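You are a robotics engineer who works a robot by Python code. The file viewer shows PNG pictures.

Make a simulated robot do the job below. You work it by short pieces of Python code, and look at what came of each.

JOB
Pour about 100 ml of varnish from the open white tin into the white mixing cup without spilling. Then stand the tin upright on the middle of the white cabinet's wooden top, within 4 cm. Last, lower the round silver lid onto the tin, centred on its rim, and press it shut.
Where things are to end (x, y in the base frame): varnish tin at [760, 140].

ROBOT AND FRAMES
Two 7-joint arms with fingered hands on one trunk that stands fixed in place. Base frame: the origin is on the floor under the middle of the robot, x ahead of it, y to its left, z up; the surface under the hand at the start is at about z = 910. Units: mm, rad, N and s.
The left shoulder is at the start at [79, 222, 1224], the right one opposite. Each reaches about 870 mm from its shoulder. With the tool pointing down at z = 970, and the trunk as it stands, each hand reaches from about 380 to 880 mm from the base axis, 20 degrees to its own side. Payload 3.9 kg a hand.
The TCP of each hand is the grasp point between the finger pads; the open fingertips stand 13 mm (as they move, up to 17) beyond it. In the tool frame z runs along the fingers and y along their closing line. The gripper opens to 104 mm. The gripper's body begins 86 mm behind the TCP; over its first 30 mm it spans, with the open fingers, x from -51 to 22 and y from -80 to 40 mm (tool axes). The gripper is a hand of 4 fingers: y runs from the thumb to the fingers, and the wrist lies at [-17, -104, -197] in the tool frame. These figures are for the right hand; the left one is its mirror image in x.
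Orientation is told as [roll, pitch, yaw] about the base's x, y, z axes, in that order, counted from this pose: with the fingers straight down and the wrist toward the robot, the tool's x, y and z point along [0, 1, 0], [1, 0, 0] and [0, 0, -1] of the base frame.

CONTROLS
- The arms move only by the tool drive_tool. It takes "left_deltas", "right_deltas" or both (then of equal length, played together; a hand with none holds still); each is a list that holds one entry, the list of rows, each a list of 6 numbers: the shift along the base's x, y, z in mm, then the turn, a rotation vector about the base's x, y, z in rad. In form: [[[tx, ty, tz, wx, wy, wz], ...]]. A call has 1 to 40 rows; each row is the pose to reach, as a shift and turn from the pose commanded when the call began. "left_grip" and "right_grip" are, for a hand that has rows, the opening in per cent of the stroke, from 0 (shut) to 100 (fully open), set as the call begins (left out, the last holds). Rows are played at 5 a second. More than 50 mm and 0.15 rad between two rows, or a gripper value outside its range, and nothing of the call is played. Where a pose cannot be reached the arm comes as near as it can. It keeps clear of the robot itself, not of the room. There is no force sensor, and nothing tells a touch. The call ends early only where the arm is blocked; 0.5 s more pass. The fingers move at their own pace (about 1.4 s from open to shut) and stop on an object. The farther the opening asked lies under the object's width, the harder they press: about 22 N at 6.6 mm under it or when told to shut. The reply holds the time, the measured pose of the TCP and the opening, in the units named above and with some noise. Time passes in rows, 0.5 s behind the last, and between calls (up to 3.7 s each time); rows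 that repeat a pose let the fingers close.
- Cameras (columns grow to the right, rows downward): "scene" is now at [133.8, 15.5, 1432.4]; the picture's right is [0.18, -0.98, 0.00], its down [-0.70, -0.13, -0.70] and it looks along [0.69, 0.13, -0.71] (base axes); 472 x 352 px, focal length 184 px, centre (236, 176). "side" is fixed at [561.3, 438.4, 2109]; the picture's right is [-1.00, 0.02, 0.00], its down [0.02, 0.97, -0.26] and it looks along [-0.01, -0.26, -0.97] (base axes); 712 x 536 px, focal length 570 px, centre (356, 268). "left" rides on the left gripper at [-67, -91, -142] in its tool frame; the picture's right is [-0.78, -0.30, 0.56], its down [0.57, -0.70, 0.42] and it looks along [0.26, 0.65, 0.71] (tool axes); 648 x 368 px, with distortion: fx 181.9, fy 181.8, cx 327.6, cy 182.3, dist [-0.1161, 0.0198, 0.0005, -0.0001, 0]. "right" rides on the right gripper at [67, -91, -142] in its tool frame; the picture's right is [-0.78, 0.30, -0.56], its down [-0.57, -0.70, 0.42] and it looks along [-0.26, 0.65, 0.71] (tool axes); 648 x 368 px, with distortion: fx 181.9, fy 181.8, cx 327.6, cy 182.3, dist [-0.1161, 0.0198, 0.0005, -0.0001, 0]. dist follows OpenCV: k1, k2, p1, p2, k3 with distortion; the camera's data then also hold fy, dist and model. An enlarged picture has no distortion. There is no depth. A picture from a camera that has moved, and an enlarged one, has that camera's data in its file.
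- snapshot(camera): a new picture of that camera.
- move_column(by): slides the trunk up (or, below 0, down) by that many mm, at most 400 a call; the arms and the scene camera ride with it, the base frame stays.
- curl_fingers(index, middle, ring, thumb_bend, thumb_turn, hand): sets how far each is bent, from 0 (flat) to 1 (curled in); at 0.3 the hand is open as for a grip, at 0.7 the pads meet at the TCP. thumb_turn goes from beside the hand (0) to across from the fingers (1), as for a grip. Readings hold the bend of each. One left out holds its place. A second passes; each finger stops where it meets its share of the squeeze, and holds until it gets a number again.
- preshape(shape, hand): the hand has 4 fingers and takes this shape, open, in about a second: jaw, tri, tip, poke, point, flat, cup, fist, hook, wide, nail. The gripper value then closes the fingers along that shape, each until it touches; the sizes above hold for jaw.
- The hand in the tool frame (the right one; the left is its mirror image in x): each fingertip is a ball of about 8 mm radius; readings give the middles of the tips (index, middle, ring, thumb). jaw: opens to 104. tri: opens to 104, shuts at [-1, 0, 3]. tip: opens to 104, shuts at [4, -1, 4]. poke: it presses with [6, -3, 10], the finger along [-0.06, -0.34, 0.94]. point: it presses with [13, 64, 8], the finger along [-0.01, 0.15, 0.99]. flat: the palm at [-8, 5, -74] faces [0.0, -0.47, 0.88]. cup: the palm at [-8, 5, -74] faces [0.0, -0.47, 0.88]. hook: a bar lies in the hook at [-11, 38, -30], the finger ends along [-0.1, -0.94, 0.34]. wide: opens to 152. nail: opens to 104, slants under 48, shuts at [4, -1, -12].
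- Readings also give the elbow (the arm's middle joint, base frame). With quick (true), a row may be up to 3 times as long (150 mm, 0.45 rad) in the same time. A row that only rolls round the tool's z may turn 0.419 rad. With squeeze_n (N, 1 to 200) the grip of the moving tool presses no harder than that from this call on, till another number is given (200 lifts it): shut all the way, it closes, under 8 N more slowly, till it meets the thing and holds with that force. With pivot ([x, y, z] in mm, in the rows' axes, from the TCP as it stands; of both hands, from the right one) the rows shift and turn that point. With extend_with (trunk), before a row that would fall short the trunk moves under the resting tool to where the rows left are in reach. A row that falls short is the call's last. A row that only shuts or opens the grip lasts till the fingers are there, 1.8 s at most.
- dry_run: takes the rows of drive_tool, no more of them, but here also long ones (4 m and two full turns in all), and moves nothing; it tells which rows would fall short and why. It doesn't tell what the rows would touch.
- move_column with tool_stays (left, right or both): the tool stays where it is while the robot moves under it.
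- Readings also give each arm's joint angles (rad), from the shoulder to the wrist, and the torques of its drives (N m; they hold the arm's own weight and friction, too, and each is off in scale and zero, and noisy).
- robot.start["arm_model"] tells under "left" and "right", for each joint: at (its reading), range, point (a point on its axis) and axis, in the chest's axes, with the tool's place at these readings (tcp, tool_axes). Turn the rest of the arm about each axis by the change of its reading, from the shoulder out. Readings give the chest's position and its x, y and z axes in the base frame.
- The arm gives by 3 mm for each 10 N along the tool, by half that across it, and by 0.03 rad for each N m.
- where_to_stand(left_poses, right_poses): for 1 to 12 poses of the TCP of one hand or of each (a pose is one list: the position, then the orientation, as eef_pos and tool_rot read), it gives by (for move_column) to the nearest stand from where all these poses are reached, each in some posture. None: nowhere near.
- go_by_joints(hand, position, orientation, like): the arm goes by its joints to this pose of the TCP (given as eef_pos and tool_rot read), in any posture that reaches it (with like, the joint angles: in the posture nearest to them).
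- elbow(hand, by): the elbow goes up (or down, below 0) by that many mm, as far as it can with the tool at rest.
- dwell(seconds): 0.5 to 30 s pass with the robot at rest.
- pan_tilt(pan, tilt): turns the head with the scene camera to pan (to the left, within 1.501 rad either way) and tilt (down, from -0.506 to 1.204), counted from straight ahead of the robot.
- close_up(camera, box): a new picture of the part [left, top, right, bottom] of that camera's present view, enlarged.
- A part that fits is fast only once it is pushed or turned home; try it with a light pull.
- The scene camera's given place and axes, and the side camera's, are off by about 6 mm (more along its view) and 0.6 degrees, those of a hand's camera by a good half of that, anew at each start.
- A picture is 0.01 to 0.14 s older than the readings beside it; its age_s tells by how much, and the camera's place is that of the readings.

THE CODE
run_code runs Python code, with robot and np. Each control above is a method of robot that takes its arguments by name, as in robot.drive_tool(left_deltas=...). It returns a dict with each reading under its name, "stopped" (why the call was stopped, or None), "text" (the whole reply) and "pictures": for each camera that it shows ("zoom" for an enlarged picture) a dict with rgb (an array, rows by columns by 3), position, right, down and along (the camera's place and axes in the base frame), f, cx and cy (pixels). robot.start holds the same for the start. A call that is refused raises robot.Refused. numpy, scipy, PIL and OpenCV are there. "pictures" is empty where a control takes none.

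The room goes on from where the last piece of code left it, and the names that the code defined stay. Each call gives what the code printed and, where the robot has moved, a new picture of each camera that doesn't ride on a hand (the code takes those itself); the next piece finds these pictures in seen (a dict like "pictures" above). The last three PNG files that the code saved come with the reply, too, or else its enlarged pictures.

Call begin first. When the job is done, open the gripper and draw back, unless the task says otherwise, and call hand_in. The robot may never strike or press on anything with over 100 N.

Request:
begin()

```text
The code runs in /workdir/runs/start0.
t: 0.0
left_eef_pos: [480.3, 394.4, 1282.7]
left_tool_rot: [-0.001, -0.001, 0.001]
left_opening: 103.8
left_shape: jaw
left_bend: [0.3, 0.3, 0.3, 0.3, 0.98]
left_fingertips: [[-12.0, 58.9, 3.2], [11.1, 60.3, 3.5], [35.6, 59.5, 1.0], [0.0, -60.3, 0.8]]
left_joint angles: [0.431, 1.487, 0.37, 2.035, 1.51, -1.756, 0.545]
left_joint torques: [10.62, 12.15, 7.26, -1.17, -0.74, 0.47, 0.02]
left_elbow: [144.9, 504.8, 1231.2]
right_eef_pos: [518.0, -159.2, 1225.9]
right_tool_rot: [0.001, 0.001, 0.0]
right_opening: 103.2
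right_shape: jaw
right_bend: [0.3, 0.3, 0.3, 0.3, 0.98]
right_fingertips: [[11.4, 59.2, 3.2], [-11.1, 60.0, 3.9], [-35.5, 58.9, 0.5], [-0.9, -59.4, 0.9]]
right_joint angles: [1.246, 1.262, -0.557, 1.895, -1.824, 1.682, -2.321]
right_joint torques: [13.15, 5.04, 8.35, -1.72, 0.12, -0.54, 0.08]
right_elbow: [268.6, -447.9, 1274.7]
trunk travel left (down, up): [-675.0, 265.0]
chest position: [-0.2, 0.3, 1222.4]
chest axes: [[1.0, 0.0004, -0.0002], [-0.0004, 1.0, -0.0001], [0.0002, 0.0001, 1.0]]
head pan, tilt: [0.182, 0.794]
at 0 s; pictures: scene, side
```

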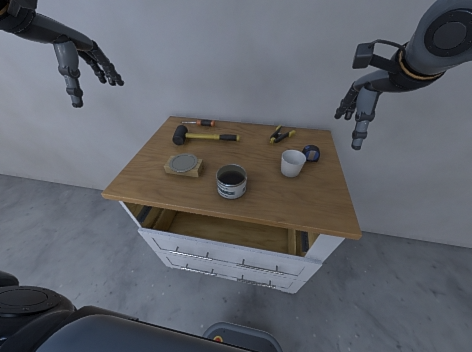

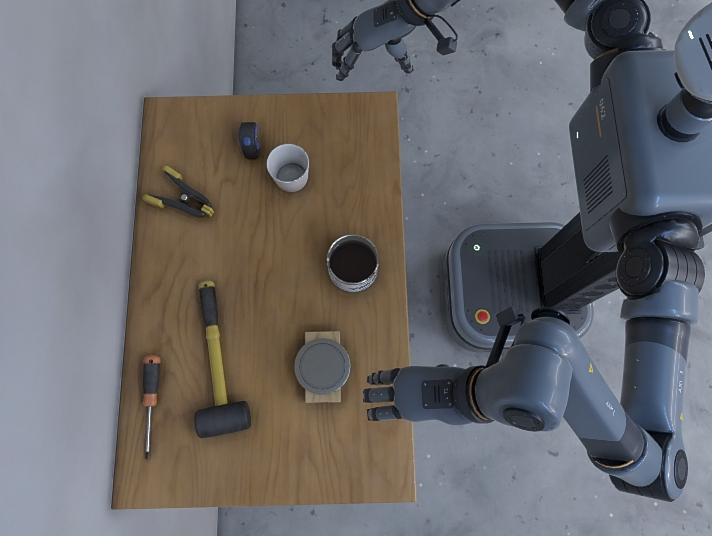

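```python
import numpy as np, cv2
from PIL import Image
print(robot.start.keys())
print(robot.start['arm_model'])
for k,p in robot.start['pictures'].items():
    print(k,{a:(b if a!='rgb' else b.shape) for a,b in p.items()})
z1=robot.close_up(camera='side',box=[300,215,410,310])
z2=robot.close_up(camera='side',box=[225,110,335,205])
z3=robot.close_up(camera='side',box=[265,315,385,415])
for i,z in enumerate([z1,z2,z3]):
    p=z['pictures']['zoom']; print({a:(b if a!='rgb' else b.shape) for a,b in p.items()})
    Image.fromarray(p['rgb']).save(f'z{i}.png')
```

```text
dict_keys(['stopped', 'text', 't', 'left_eef_pos', 'left_tool_rot', 'left_opening', 'left_shape', 'left_bend', 'left_fingertips', 'left_joint angles', 'left_joint torques', 'left_elbow', 'right_eef_pos', 'right_tool_rot', 'right_opening', 'right_shape', 'right_bend', 'right_fingertips', 'right_joint angles', 'right_joint torques', 'right_elbow', 'trunk travel left (down, up)', 'chest position', 'chest axes', 'head pan, tilt', 'pictures', 'arm_model'])
{'left': {'at': [0.43162, 1.4865, 0.37036, 2.03436, 1.50971, -1.75528, 0.54437], 'range': [[-1.15192, 2.96706], [-0.40143, 2.56563], [-2.56563, 2.56563], [0.03491, 2.51327], [-2.86234, 2.86234], [-2.00713, 2.00713], [-3.00197, 3.00197]], 'point': [[69.8, 153.5, 0.1], [78.4, 222.4, 1.9], [92.0, 308.0, -2.5], [144.8, 505.4, 8.0], [219.6, 475.2, 87.2], [375.2, 409.9, 257.7], [408.3, 410.0, 213.7]], 'axis': [[0.0, -0.9553, -0.2956], [0.9082, -0.1237, 0.3999], [-0.1569, -0.9863, 0.0512], [0.6904, -0.1466, -0.7084], [-0.5615, 0.5087, -0.6526], [-0.4131, -0.8557, -0.3116], [-0.6018, -0.0003, 0.7986]], 'slides': [False, False, False, False, False, False, False], 'tcp': [479.6, 393.2, 61.1], 'tool_axes': [[-0.0006, 1.0, -0.0001], [1.0, 0.0006, 0.0], [0.0, -0.0001, -1.0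]]}, 'right': {'at': [1.24651, 1.26205, -0.55693, 1.89473, -1.82352, 1.68285, -2.32094], 'range': [[-1.15192, 2.96706], [-0.40143, 2.56563], [-2.56563, 2.56563], [0.03491, 2.51327], [-2.86234, 2.86234], [-2.00713, 2.00713], [-3.00197, 3.00197]], 'point': [[69.8, -153.6, 0.1], [89.3, -219.0, 13.4], [136.3, -291.6, 19.4], [266.3, -446.7, 49.5], [339.7, -386.5, 110.9], [413.5, -176.0, 199.1], [446.6, -176.0, 155.1]], 'axis': [[0.0, -0.9554, 0.2955], [-0.3184, -0.2801, -0.9056], [0.542, -0.8376, 0.0685], [-0.4918, -0.2501, 0.834], [0.4735, 0.727, 0.4973], [-0.5846, 0.6817, -0.44], [0.6018, 0.0005, -0.7987]], 'slides': [False, False, False, False, False, False, False], 'tcp': [517.9, -159.1, 2.5], 'tool_axes': [[-0.0004, 1.0, 0.0004], [1.0, 0.0004, 0.0], [0.0, 0.0004, -1.0]]}}
scene {'position': array([ 133.8,   15.5, 1432.4]), 'right': array([ 0.1805, -0.9836,  0.    ]), 'down': array([-0.702 , -0.1288, -0.7004]), 'along': array([ 0.6889,  0.1264, -0.7137]), 'f': 183.7, 'cx': 236.0, 'cy': 176.0, 'age_s': 0.014, 'rgb': (352, 472, 3)}
right {'position': array([ 428.8,  -91.3, 1366.7]), 'right': array([ 0.2945, -0.7769,  0.5565]), 'down': array([-0.7026, -0.5707, -0.4249]), 'along': array([ 0.6478, -0.2659, -0.7139]), 'f': 181.9, 'cx': 327.6, 'cy': 182.3, 'fy': 181.8, 'dist': array([-1.161e-01,  1.980e-02,  5.000e-04, -1.000e-04,  0.000e+00]), 'model': 'radial', 'age_s': 0.017, 'rgb': (368, 648, 3)}
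left {'position': array([ 389.9,  325.6, 1426. ]), 'right': array([-0.2952, -0.7756, -0.5579]), 'down': array([-0.7015,  0.5724, -0.4247]), 'along': array([ 0.6487,  0.2661, -0.713 ]), 'f': 181.9, 'cx': 327.6, 'cy': 182.3, 'fy': 181.8, 'dist': array([-1.161e-01,  1.980e-02,  5.000e-04, -1.000e-04,  0.000e+00]), 'model': 'radial', 'age_s': 0.019, 'rgb': (368, 648, 3)}
side {'position': array([ 561.3,  438.4, 2109. ]), 'right': array([-0.9997,  0.0229,  0.    ]), 'down': array([ 0.0221,  0.966 , -0.2576]), 'along': array([-0.0059, -0.2575, -0.9663]), 'f': 570.3, 'cx': 356.0, 'cy': 268.0, 'age_s': 0.063, 'rgb': (536, 712, 3)}
{'position': array([ 561.3,  438.4, 2109. ]), 'right': array([-0.9997,  0.0229,  0.    ]), 'down': array([ 0.0221,  0.966 , -0.2576]), 'along': array([-0.0059, -0.2575, -0.9663]), 'f': 3217.8, 'cx': 361.6, 'cy': 299.0, 'age_s': 0.063, 'rgb': (536, 712, 3)}
{'position': array([ 561.3,  438.4, 2109. ]), 'right': array([-0.9997,  0.0229,  0.    ]), 'down': array([ 0.0221,  0.966 , -0.2576]), 'along': array([-0.0059, -0.2575, -0.9663]), 'f': 3217.8, 'cx': 784.8, 'cy': 891.5, 'age_s': 0.063, 'rgb': (536, 712, 3)}
{'position': array([ 561.3,  438.4, 2109. ]), 'right': array([-0.9997,  0.0229,  0.    ]), 'down': array([ 0.0221,  0.966 , -0.2576]), 'along': array([-0.0059, -0.2575, -0.9663]), 'f': 3056.9, 'cx': 522.2, 'cy': -251.9, 'age_s': 0.063, 'rgb': (536, 712, 3)}
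at 0 s; pictures: z0.png, z1.png, z2.png
```

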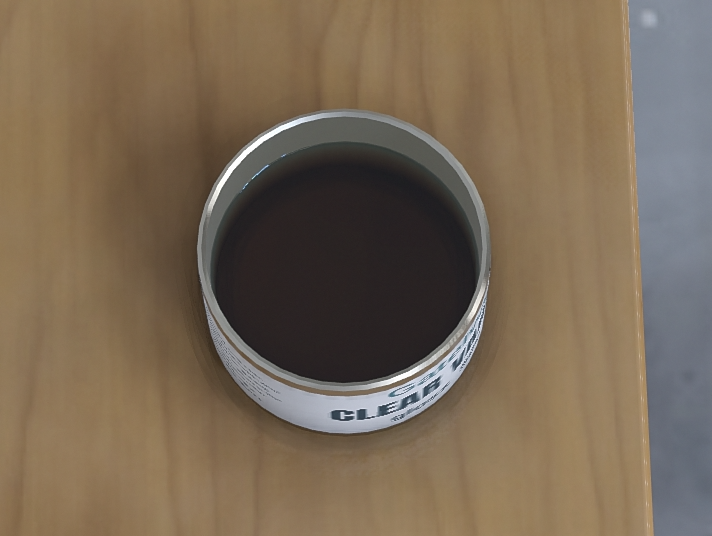

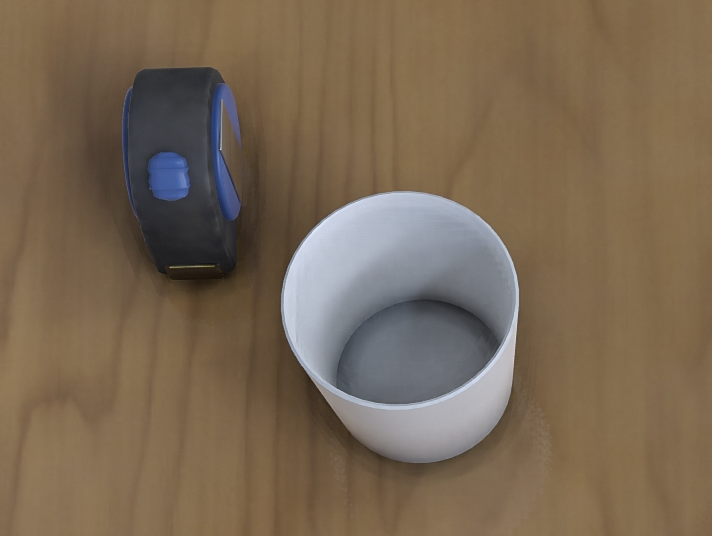

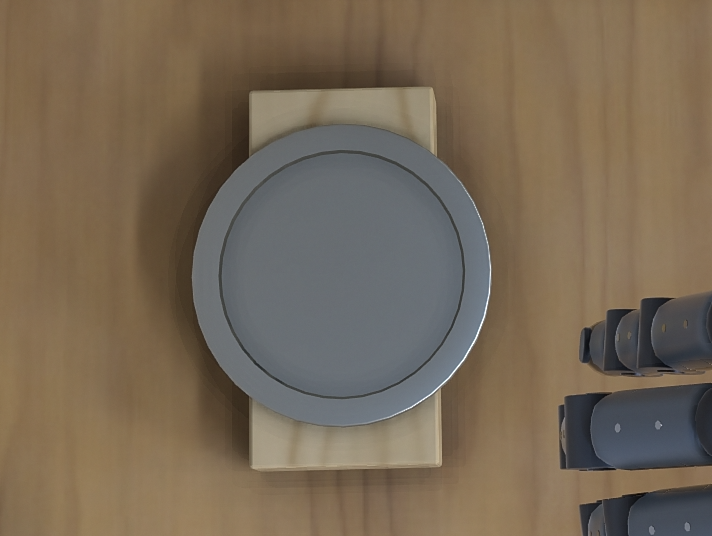

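```python
Z={}
Z['side_tin']=z1['pictures']['zoom'];Z['side_cup']=z2['pictures']['zoom'];Z['side_lid']=z3['pictures']['zoom']
for n,b in [('tin',[192,150,272,210]),('cup',[260,130,340,190]),('lid',[143,135,223,195])]:
    p=robot.close_up(camera='scene',box=b)['pictures']['zoom']; Z['scene_'+n]=p
    print({a:(b if a!='rgb' else b.shape) for a,b in p.items()})
    Image.fromarray(p['rgb']).resize((944,704),Image.LANCZOS).save(f's_{n}.png')
```

```text
{'position': array([ 133.8,   15.5, 1432.4]), 'right': array([ 0.1805, -0.9836,  0.    ]), 'down': array([-0.702 , -0.1288, -0.7004]), 'along': array([ 0.6889,  0.1264, -0.7137]), 'f': 1077.5, 'cx': 259.5, 'cy': 152.5, 'age_s': 0.014, 'rgb': (352, 472, 3)}
{'position': array([ 133.8,   15.5, 1432.4]), 'right': array([ 0.1805, -0.9836,  0.    ]), 'down': array([-0.702 , -0.1288, -0.7004]), 'along': array([ 0.6889,  0.1264, -0.7137]), 'f': 1077.5, 'cx': -139.5, 'cy': 269.9, 'age_s': 0.014, 'rgb': (352, 472, 3)}
{'position': array([ 133.8,   15.5, 1432.4]), 'right': array([ 0.1805, -0.9836,  0.    ]), 'down': array([-0.702 , -0.1288, -0.7004]), 'along': array([ 0.6889,  0.1264, -0.7137]), 'f': 1077.5, 'cx': 546.9, 'cy': 240.5, 'age_s': 0.014, 'rgb': (352, 472, 3)}
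at 0 s; pictures: s_tin.png, s_cup.png, s_lid.png
```

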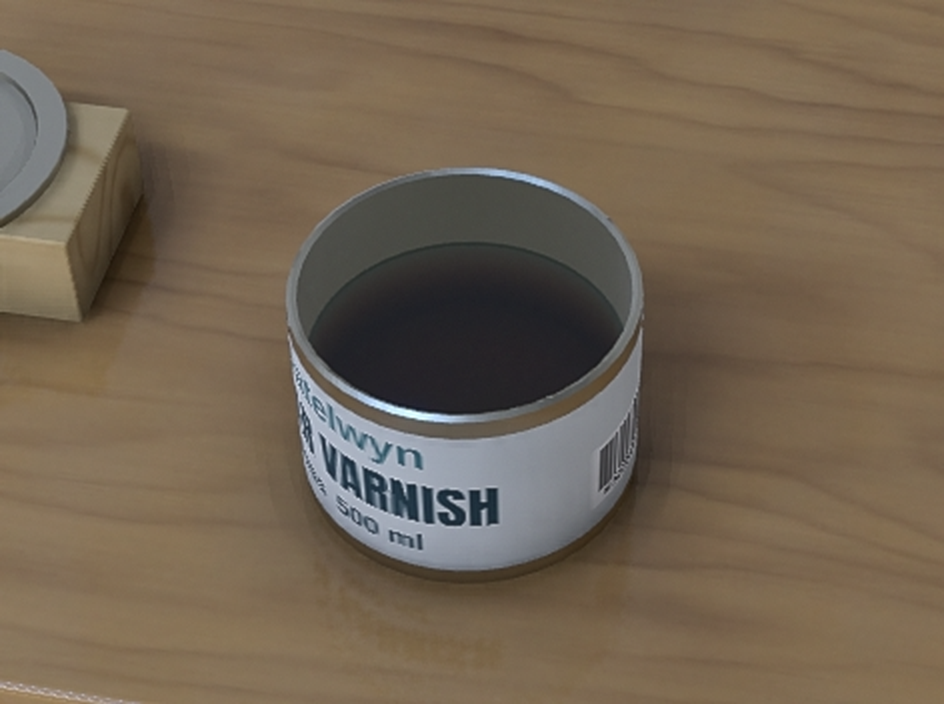

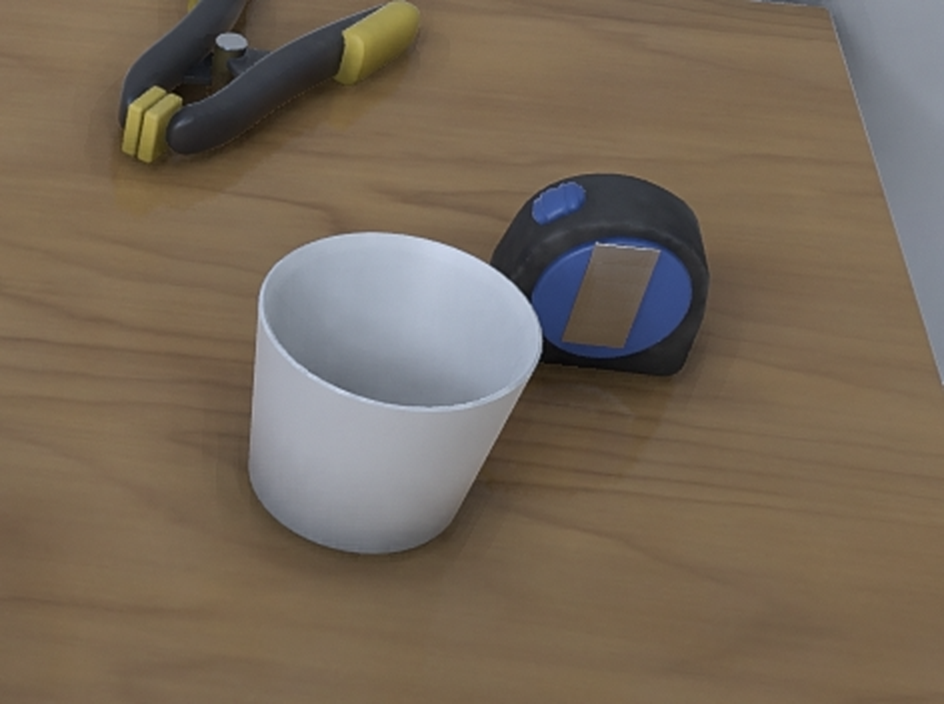

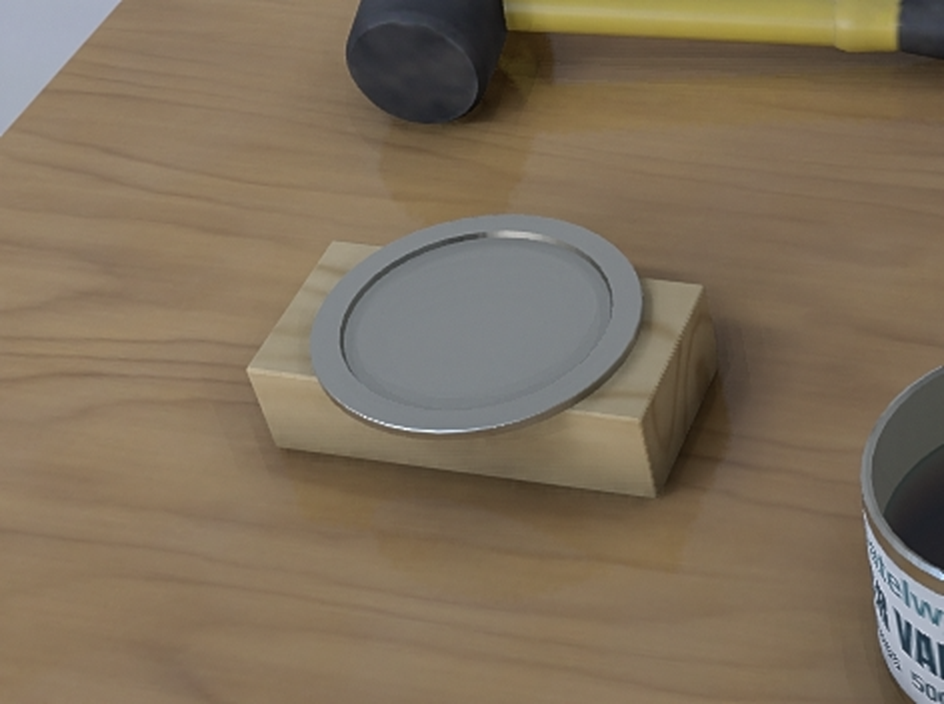

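```python
from scipy.optimize import least_squares
from scipy.spatial.transform import Rotation as Rot
np.set_printoptions(precision=2,suppress=True,linewidth=160)
def ray(p,u,v):
    if 'dist' in p and p.get('dist') is not None and np.any(p['dist']):
        K=np.array([[p['f'],0,p['cx']],[0,p.get('fy',p['f']),p['cy']],[0,0,1]])
        x,y=cv2.undistortPointsIter(np.array([[[u,v]]],float),K,np.array(p['dist']),None,None,(3,100,1e-9))[0,0]
    else:
        x,y=(u-p['cx'])/p['f'],(v-p['cy'])/p.get('fy',p['f'])
    d=x*np.array(p['right'])+y*np.array(p['down'])+np.array(p['along'])
    return d/np.linalg.norm(d)
def onz(p,u,v,z):
    d=ray(p,u,v);o=np.array(p['position']);return o+d*(z-o[2])/d[2]
def proj(p,P):
    P=np.atleast_2d(P)-np.array(p['position'])
    x=P@p['right'];y=P@p['down'];z=P@p['along']
    x=x/z;y=y/z
    if 'dist' in p and p.get('dist') is not None and np.any(p['dist']):
        k1,k2,p1,p2,k3=p['dist'];r2=x*x+y*y;s=1+k1*r2+k2*r2**2+k3*r2**3
        x,y=x*s+2*p1*x*y+p2*(r2+2*x*x), y*s+p1*(r2+2*y*y)+2*p2*x*y
    return np.c_[p['cx']+p['f']*x,p['cy']+p.get('fy',p['f'])*y]
def tri(obs):
    A=np.zeros((3,3));b=np.zeros(3)
    for p,u,v in obs:
        d=ray(p,u,v);M=np.eye(3)-np.outer(d,d);A+=M;b+=M@np.array(p['position'])
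    X=np.linalg.solve(A,b)
    return X,[float(np.linalg.norm(np.cross(X-p['position'],ray(p,u,v)))) for p,u,v in obs]
def circ(p,pts,z):
    P=np.array([onz(p,u,v,z)[:2] for u,v in pts])
    r=least_squares(lambda q:np.linalg.norm(P-q[:2],axis=1)-q[2],np.r_[P.mean(0),40])
    return r.x,np.abs(r.fun).max()
h=lambda L:[(u/2,v/2) for u,v in L]
tin_side=[(345,109),(197,248),(491,250),(345,393),(240,150),(450,152)]
tin_scene=h([(465,167),(286,305),(644,295),(460,424),(350,201),(600,207)])
cup_side=[(402,191),(281,302),(520,295),(395,410)]
cup_scene=h([(370,232),(258,302),(543,345),(430,412)])
lid_side=[(342,124),(192,275),(492,275),(342,427)]
lid_scene=h([(515,213),(310,350),(643,300),(435,432)])
for n,a,b,zs in [('tin',tin_side,tin_scene,[970,980,990,1000]),('cup',cup_side,cup_scene,[980,990,1000,1010]),('lid',lid_side,lid_scene,[930,940,950,960])]:
    for z in zs:
        print(n,z,circ(Z['side_'+n],a,z),circ(Z['scene_'+n],b,z))
S=robot.start['pictures']
for a,b in [((396,92),(361,236)),((415,502),(102,194)),((145,97),(331,130)),((112,509),(170,116))]:
    print(tri([(S['side'],*a),(S['scene'],*b)]), onz(S['side'],*a,910))
for a,b in [((250,91),(703,284)),((435,87),(641,418)),((442,466),(247,369)),((251,469),(331,241))]:
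    print(tri([(Z['side_lid'],*a),(Z['scene_lid'],b[0]/2,b[1]/2)]))
```

```text
tin 970 (array([560.41, 115.77,  54.21]), np.float64(0.161129040713476)) (array([584.32, 114.4 ,  54.46]), np.float64(0.6513506608390927))
tin 980 (array([560.42, 118.6 ,  53.74]), np.float64(0.15971438706822028)) (array([574.58, 112.26,  53.28]), np.float64(0.6372643562503058))
tin 990 (array([560.42, 121.43,  53.26]), np.float64(0.15829973346578896)) (array([564.84, 110.12,  52.1 ]), np.float64(0.6231780535257485))
tin 1000 (array([560.43, 124.27,  52.79]), np.float64(0.1568850798736534)) (array([555.09, 107.98,  50.92]), np.float64(0.6090917497248185))
cup 980 (array([695.73, -99.71,  45.56]), np.float64(0.054115636187702876)) (array([ 710.6 , -104.29,   45.66]), np.float64(0.15667799472435462))
cup 990 (array([694.54, -94.94,  45.15]), np.float64(0.05363631249885259)) (array([ 697.85, -101.64,   44.65]), np.float64(0.15321473232881289))
cup 1000 (array([693.35, -90.17,  44.75]), np.float64(0.053156988839852204)) (array([685.1 , -98.99,  43.64]), np.float64(0.1497514699434035))
cup 1010 (array([692.16, -85.41,  44.35]), np.float64(0.05267766517752648)) (array([672.35, -96.34,  42.63]), np.float64(0.14628820751317306))
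lid 930 (array([627.59, 330.14,  57.23]), np.float64(0.013523046566042751)) (array([659.5 , 333.01,  58.03]), np.float64(0.4394372391717951))
lid 940 (array([627.03, 331.06,  56.74]), np.float64(0.013408347266533838)) (array([649.04, 326.69,  56.87]), np.float64(0.4306904791586703))
lid 950 (array([626.47, 331.98,  56.26]), np.float64(0.013293647949616627)) (array([638.58, 320.37,  55.72]), np.float64(0.4219437187831474))
lid 960 (array([625.91, 332.9 ,  55.77]), np.float64(0.013178948678664426)) (array([628.11, 314.05,  54.56]), np.float64(0.41319695823421654))
(array([ 450.33, -303.07,  920.64]), [0.7913604836923166, 0.7913604836922047]) [ 449.3  -310.65  910.  ]
(array([457.82, 590.16, 900.22]), [12.004207202942611, 12.004207202942414]) [449.17 596.36 910.  ]
(array([1040.15, -310.94,  920.3 ]), [5.477415928976302, 5.477415928976203]) [1043.22 -310.92  910.  ]
(array([1049.55,  587.59,  907.4 ]), [10.385915291785542, 10.385915291785253]) [1042.12  595.55  910.  ]
(array([664.79, 256.22, 949.05]), [6.932194315416633, 6.932194315416785])
(array([594.99, 255.71, 950.55]), [8.070036900933765, 8.070036900933768])
(array([596.57, 395.5 , 946.49]), [9.867978580201912, 9.8679785802019])
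(array([666.2 , 395.85, 945.78]), [8.40819042251753, 8.408190422517563])
at 0 s; pictures: none, as the robot has not moved
```

```python
r=robot.preshape(shape='wide',hand='left')
print(r['text'])
for c in ['left','right']:
    p=robot.snapshot(camera=c)['pictures'][c]
    Image.fromarray(p['rgb']).resize((1296,736),Image.LANCZOS).save(f'h_{c}.png')
```

```text
t: 0.9
left_eef_pos: [480.5, 394.2, 1282.8]
left_tool_rot: [-0.001, -0.001, 0.0]
left_opening: 144.6
left_shape: wide
left_bend: [0.15, 0.16, 0.16, 0.0, 0.96]
left_fingertips: [[-15.3, 82.5, -12.9], [10.7, 82.7, -12.1], [37.1, 79.0, -13.4], [-0.5, -84.4, -13.1]]
left_joint angles: [0.431, 1.487, 0.37, 2.035, 1.51, -1.756, 0.545]
left_joint torques: [10.79, 12.19, 7.2, -1.52, -0.73, 0.52, 0.06]
left_elbow: [144.9, 504.8, 1231.2]
right_eef_pos: [517.9, -159.5, 1225.9]
right_tool_rot: [0.001, 0.001, 0.0]
right_opening: 103.2
right_shape: jaw
right_bend: [0.3, 0.3, 0.3, 0.3, 0.98]
right_fingertips: [[11.4, 59.2, 3.2], [-11.1, 60.0, 3.9], [-35.5, 58.9, 0.5], [-0.9, -59.4, 0.9]]
right_joint angles: [1.246, 1.262, -0.557, 1.895, -1.824, 1.682, -2.321]
right_joint torques: [13.14, 5.34, 8.52, -1.59, 0.13, -0.55, 0.08]
right_elbow: [267.5, -446.4, 1272.7]
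trunk travel left (down, up): [-675.0, 265.0]
chest position: [-0.2, 0.3, 1222.4]
chest axes: [[1.0, -0.0001, -0.0002], [0.0001, 1.0, 0.0], [0.0002, 0.0, 1.0]]
head pan, tilt: [0.182, 0.794]
at 1 s; pictures: scene, side, h_left.png, h_right.png
```

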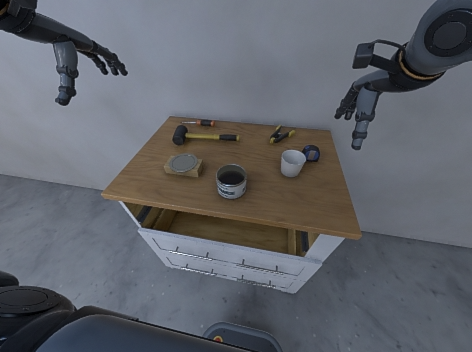

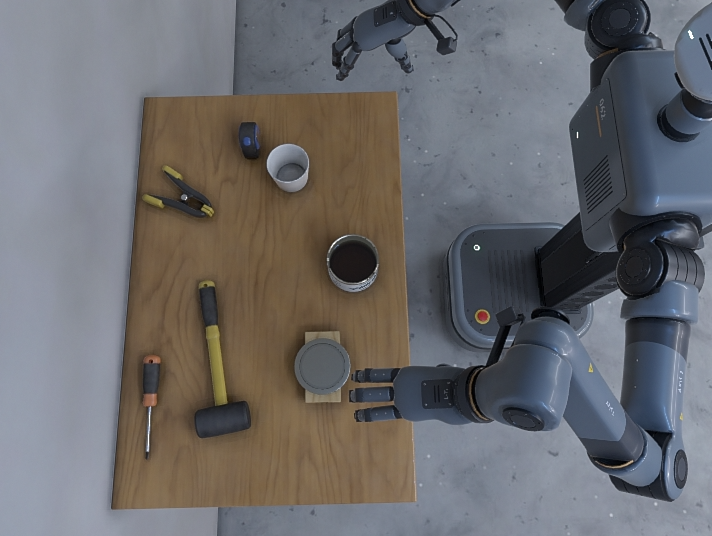

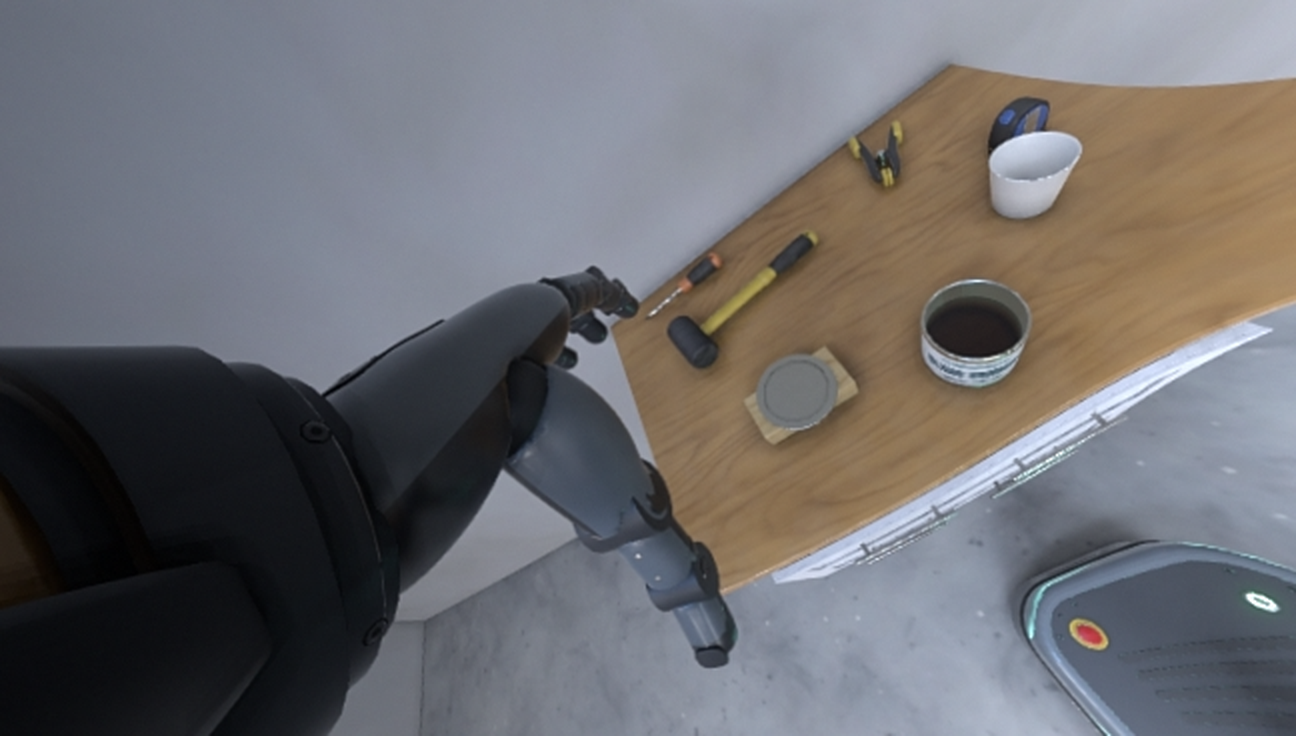

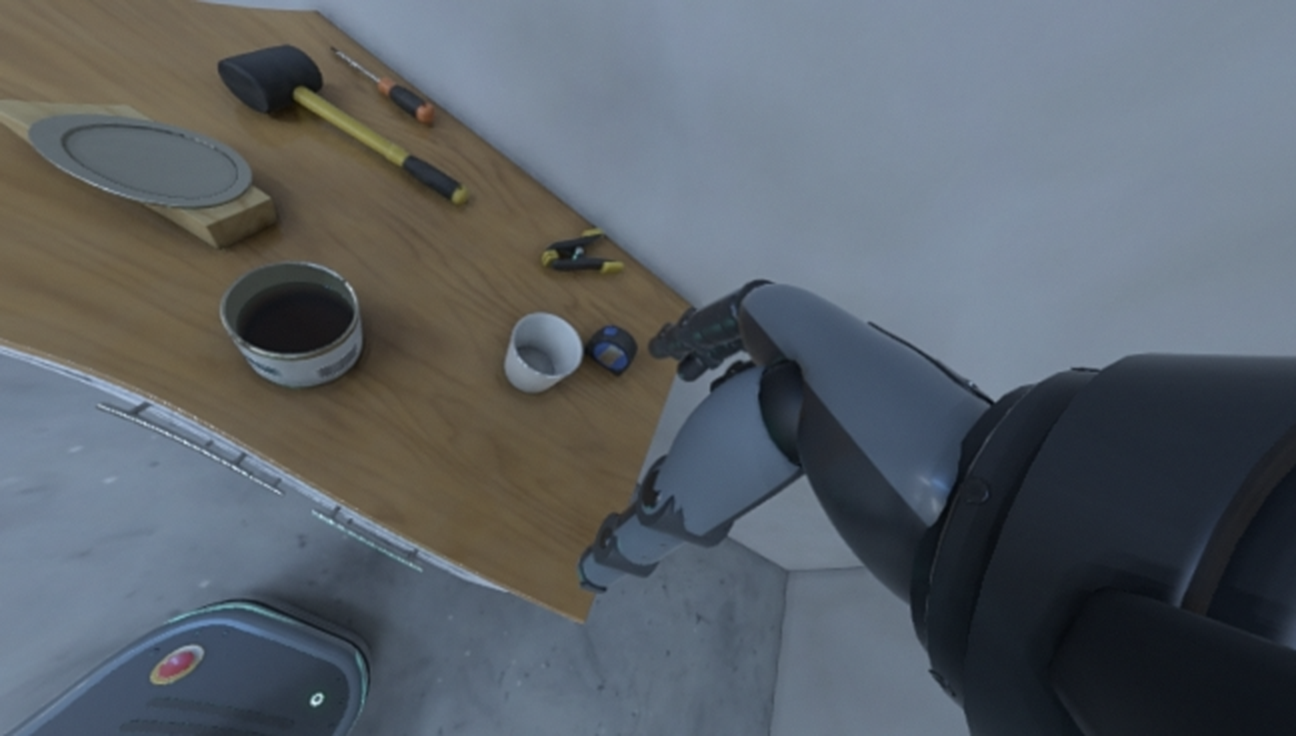

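```python
def cu(cam,P,half,name=None,save=True,scale=1):
    # close-up around world point P
    p=robot.snapshot(camera=cam)['pictures'][cam]
    u,v=proj(p,P)[0];H,W=p['rgb'].shape[:2]
    hw=half*W/H
    box=[max(0,u-hw),max(0,v-half),min(W,u+hw),min(H,v+half)]
    z=robot.close_up(camera=cam,box=[int(round(b)) for b in box])['pictures']['zoom']
    if name: 
        Z[name]=z
        if save:
            im=Image.fromarray(z['rgb'])
            if scale!=1: im=im.resize((im.width*scale,im.height*scale),Image.LANCZOS)
            im.save(name+'.png')
    return z
for n,P in [('tin',[562,116,955]),('cup',[693,-96,955]),('lid',[629,324,945])]:
    z=cu('left',P,33,'left_'+n,scale=2)
    print({a:(b if a!='rgb' else b.shape) for a,b in z.items()})
```

```text
{'position': array([ 390. ,  325.3, 1426. ]), 'right': array([-0.3 , -0.78, -0.56]), 'down': array([-0.7 ,  0.57, -0.42]), 'along': array([ 0.65,  0.27, -0.71]), 'f': 772.9, 'cx': -443.2, 'cy': 274.4, 'age_s': 0.035, 'rgb': (372, 648, 3)}
{'position': array([ 390. ,  325.3, 1426. ]), 'right': array([-0.3 , -0.78, -0.56]), 'down': array([-0.7 ,  0.57, -0.42]), 'along': array([ 0.65,  0.27, -0.71]), 'f': 753.5, 'cx': -568.9, 'cy': 636.4, 'age_s': 0.035, 'rgb': (372, 648, 3)}
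{'position': array([ 390. ,  325.3, 1426. ]), 'right': array([-0.3 , -0.78, -0.56]), 'down': array([-0.7 ,  0.57, -0.42]), 'along': array([ 0.65,  0.27, -0.71]), 'f': 940.3, 'cx': -69.5, 'cy': 115.3, 'age_s': 0.035, 'rgb': (372, 648, 3)}
at 1 s; pictures: left_tin.png, left_cup.png, left_lid.png
```

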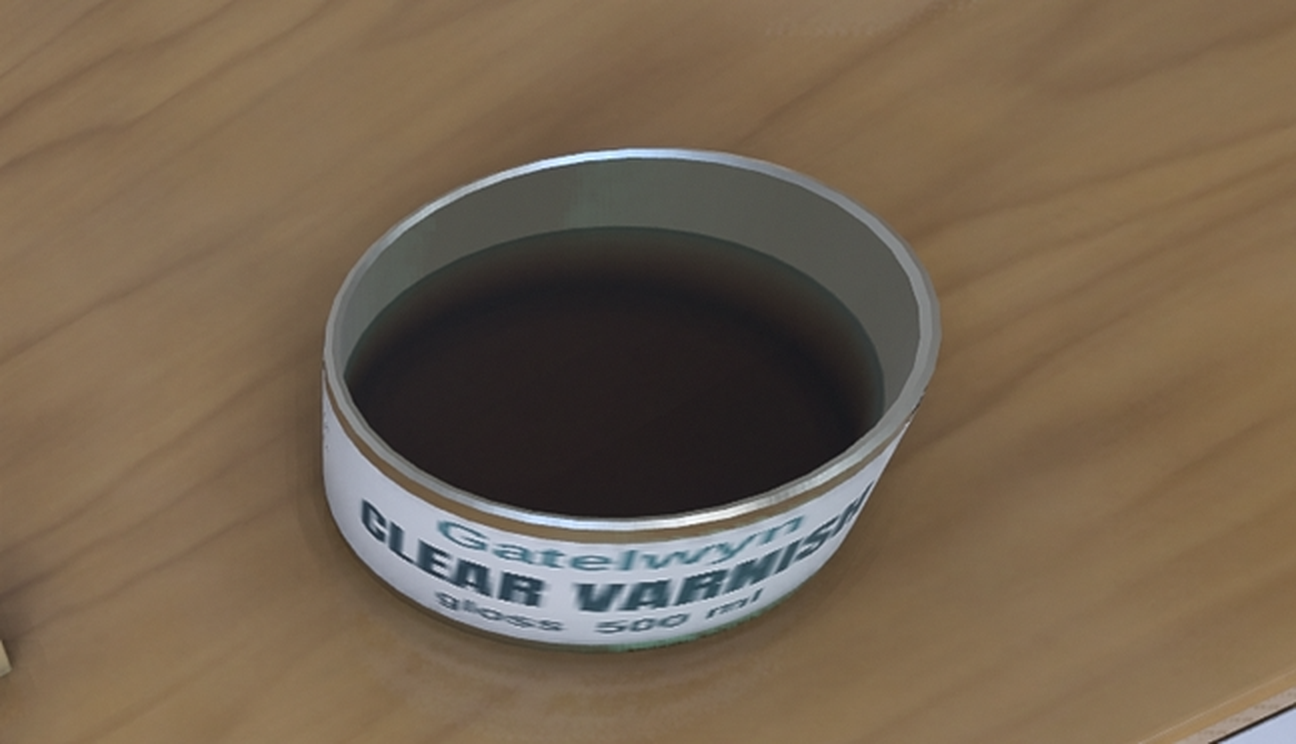

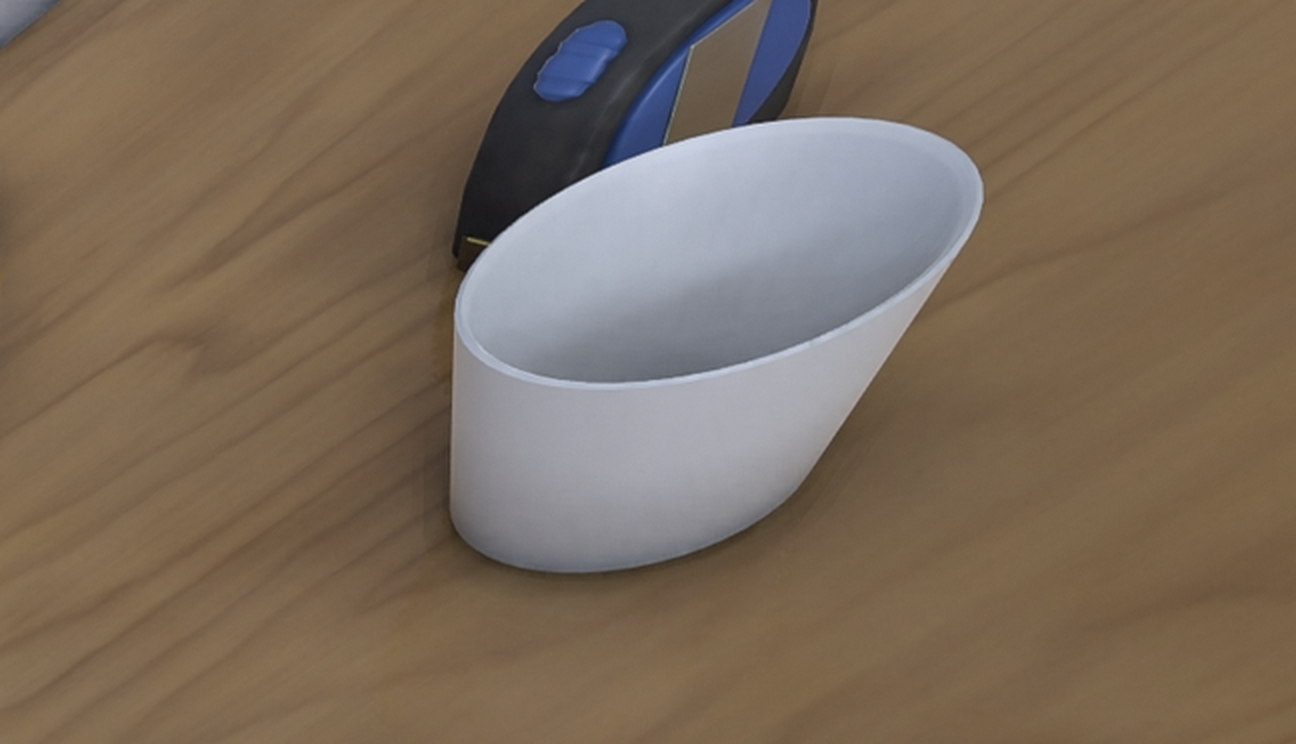

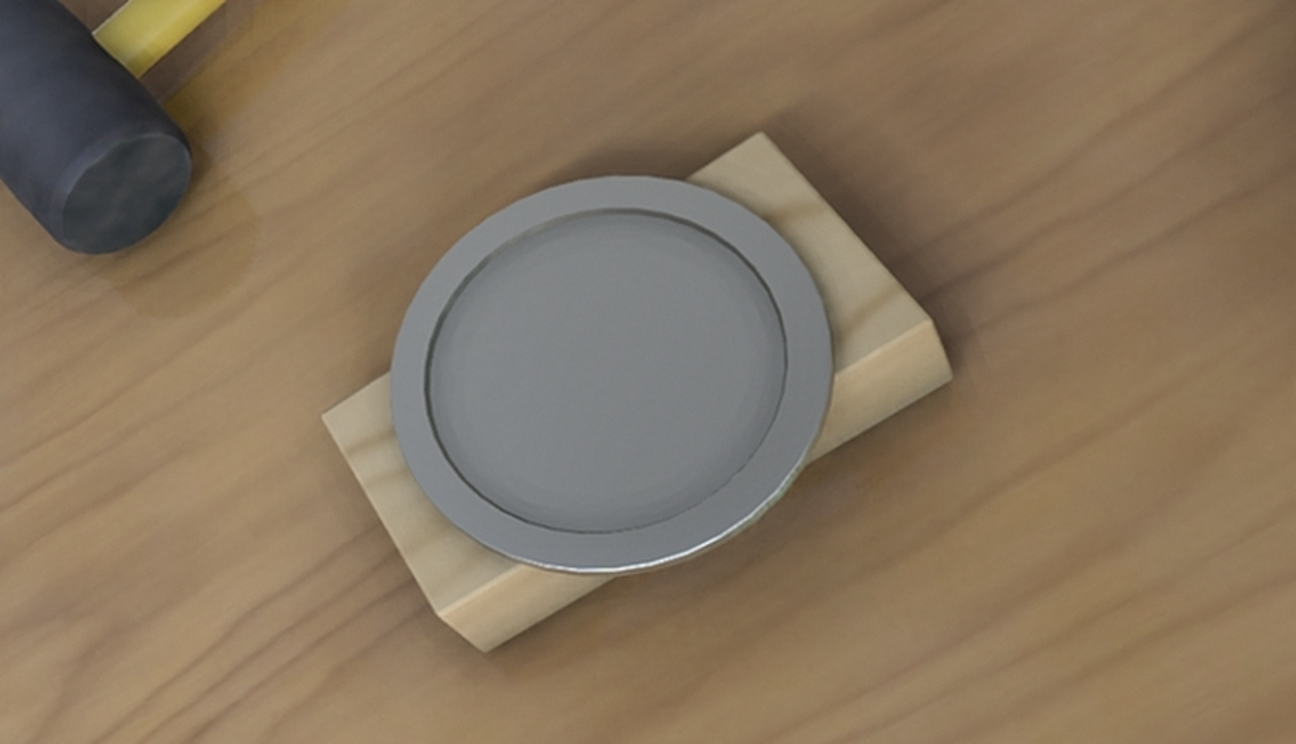

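```python
for n,P,hh in [('tin',[562,116,955],40),('cup',[693,-96,955],31),('lid',[629,324,945],50)]:
    z=cu('right',P,hh,'right_'+n,scale=2)
    print({a:(b if a!='rgb' else b.shape) for a,b in z.items()})
```

```text
{'position': array([ 428.8,  -91.5, 1366.7]), 'right': array([ 0.29, -0.78,  0.56]), 'down': array([-0.7 , -0.57, -0.42]), 'along': array([ 0.65, -0.27, -0.71]), 'f': 631.0, 'cx': 1026.0, 'cy': 263.7, 'age_s': 0.033, 'rgb': (372, 648, 3)}
{'position': array([ 428.8,  -91.5, 1366.7]), 'right': array([ 0.29, -0.78,  0.56]), 'down': array([-0.7 , -0.57, -0.42]), 'along': array([ 0.65, -0.27, -0.71]), 'f': 1027.9, 'cx': 662.8, 'cy': 206.2, 'age_s': 0.033, 'rgb': (372, 648, 3)}
{'position': array([ 428.8,  -91.5, 1366.7]), 'right': array([ 0.29, -0.78,  0.56]), 'down': array([-0.7 , -0.57, -0.42]), 'along': array([ 0.65, -0.27, -0.71]), 'f': 540.4, 'cx': 1118.1, 'cy': 512.9, 'age_s': 0.033, 'rgb': (372, 648, 3)}
at 1 s; pictures: right_tin.png, right_cup.png, right_lid.png
```

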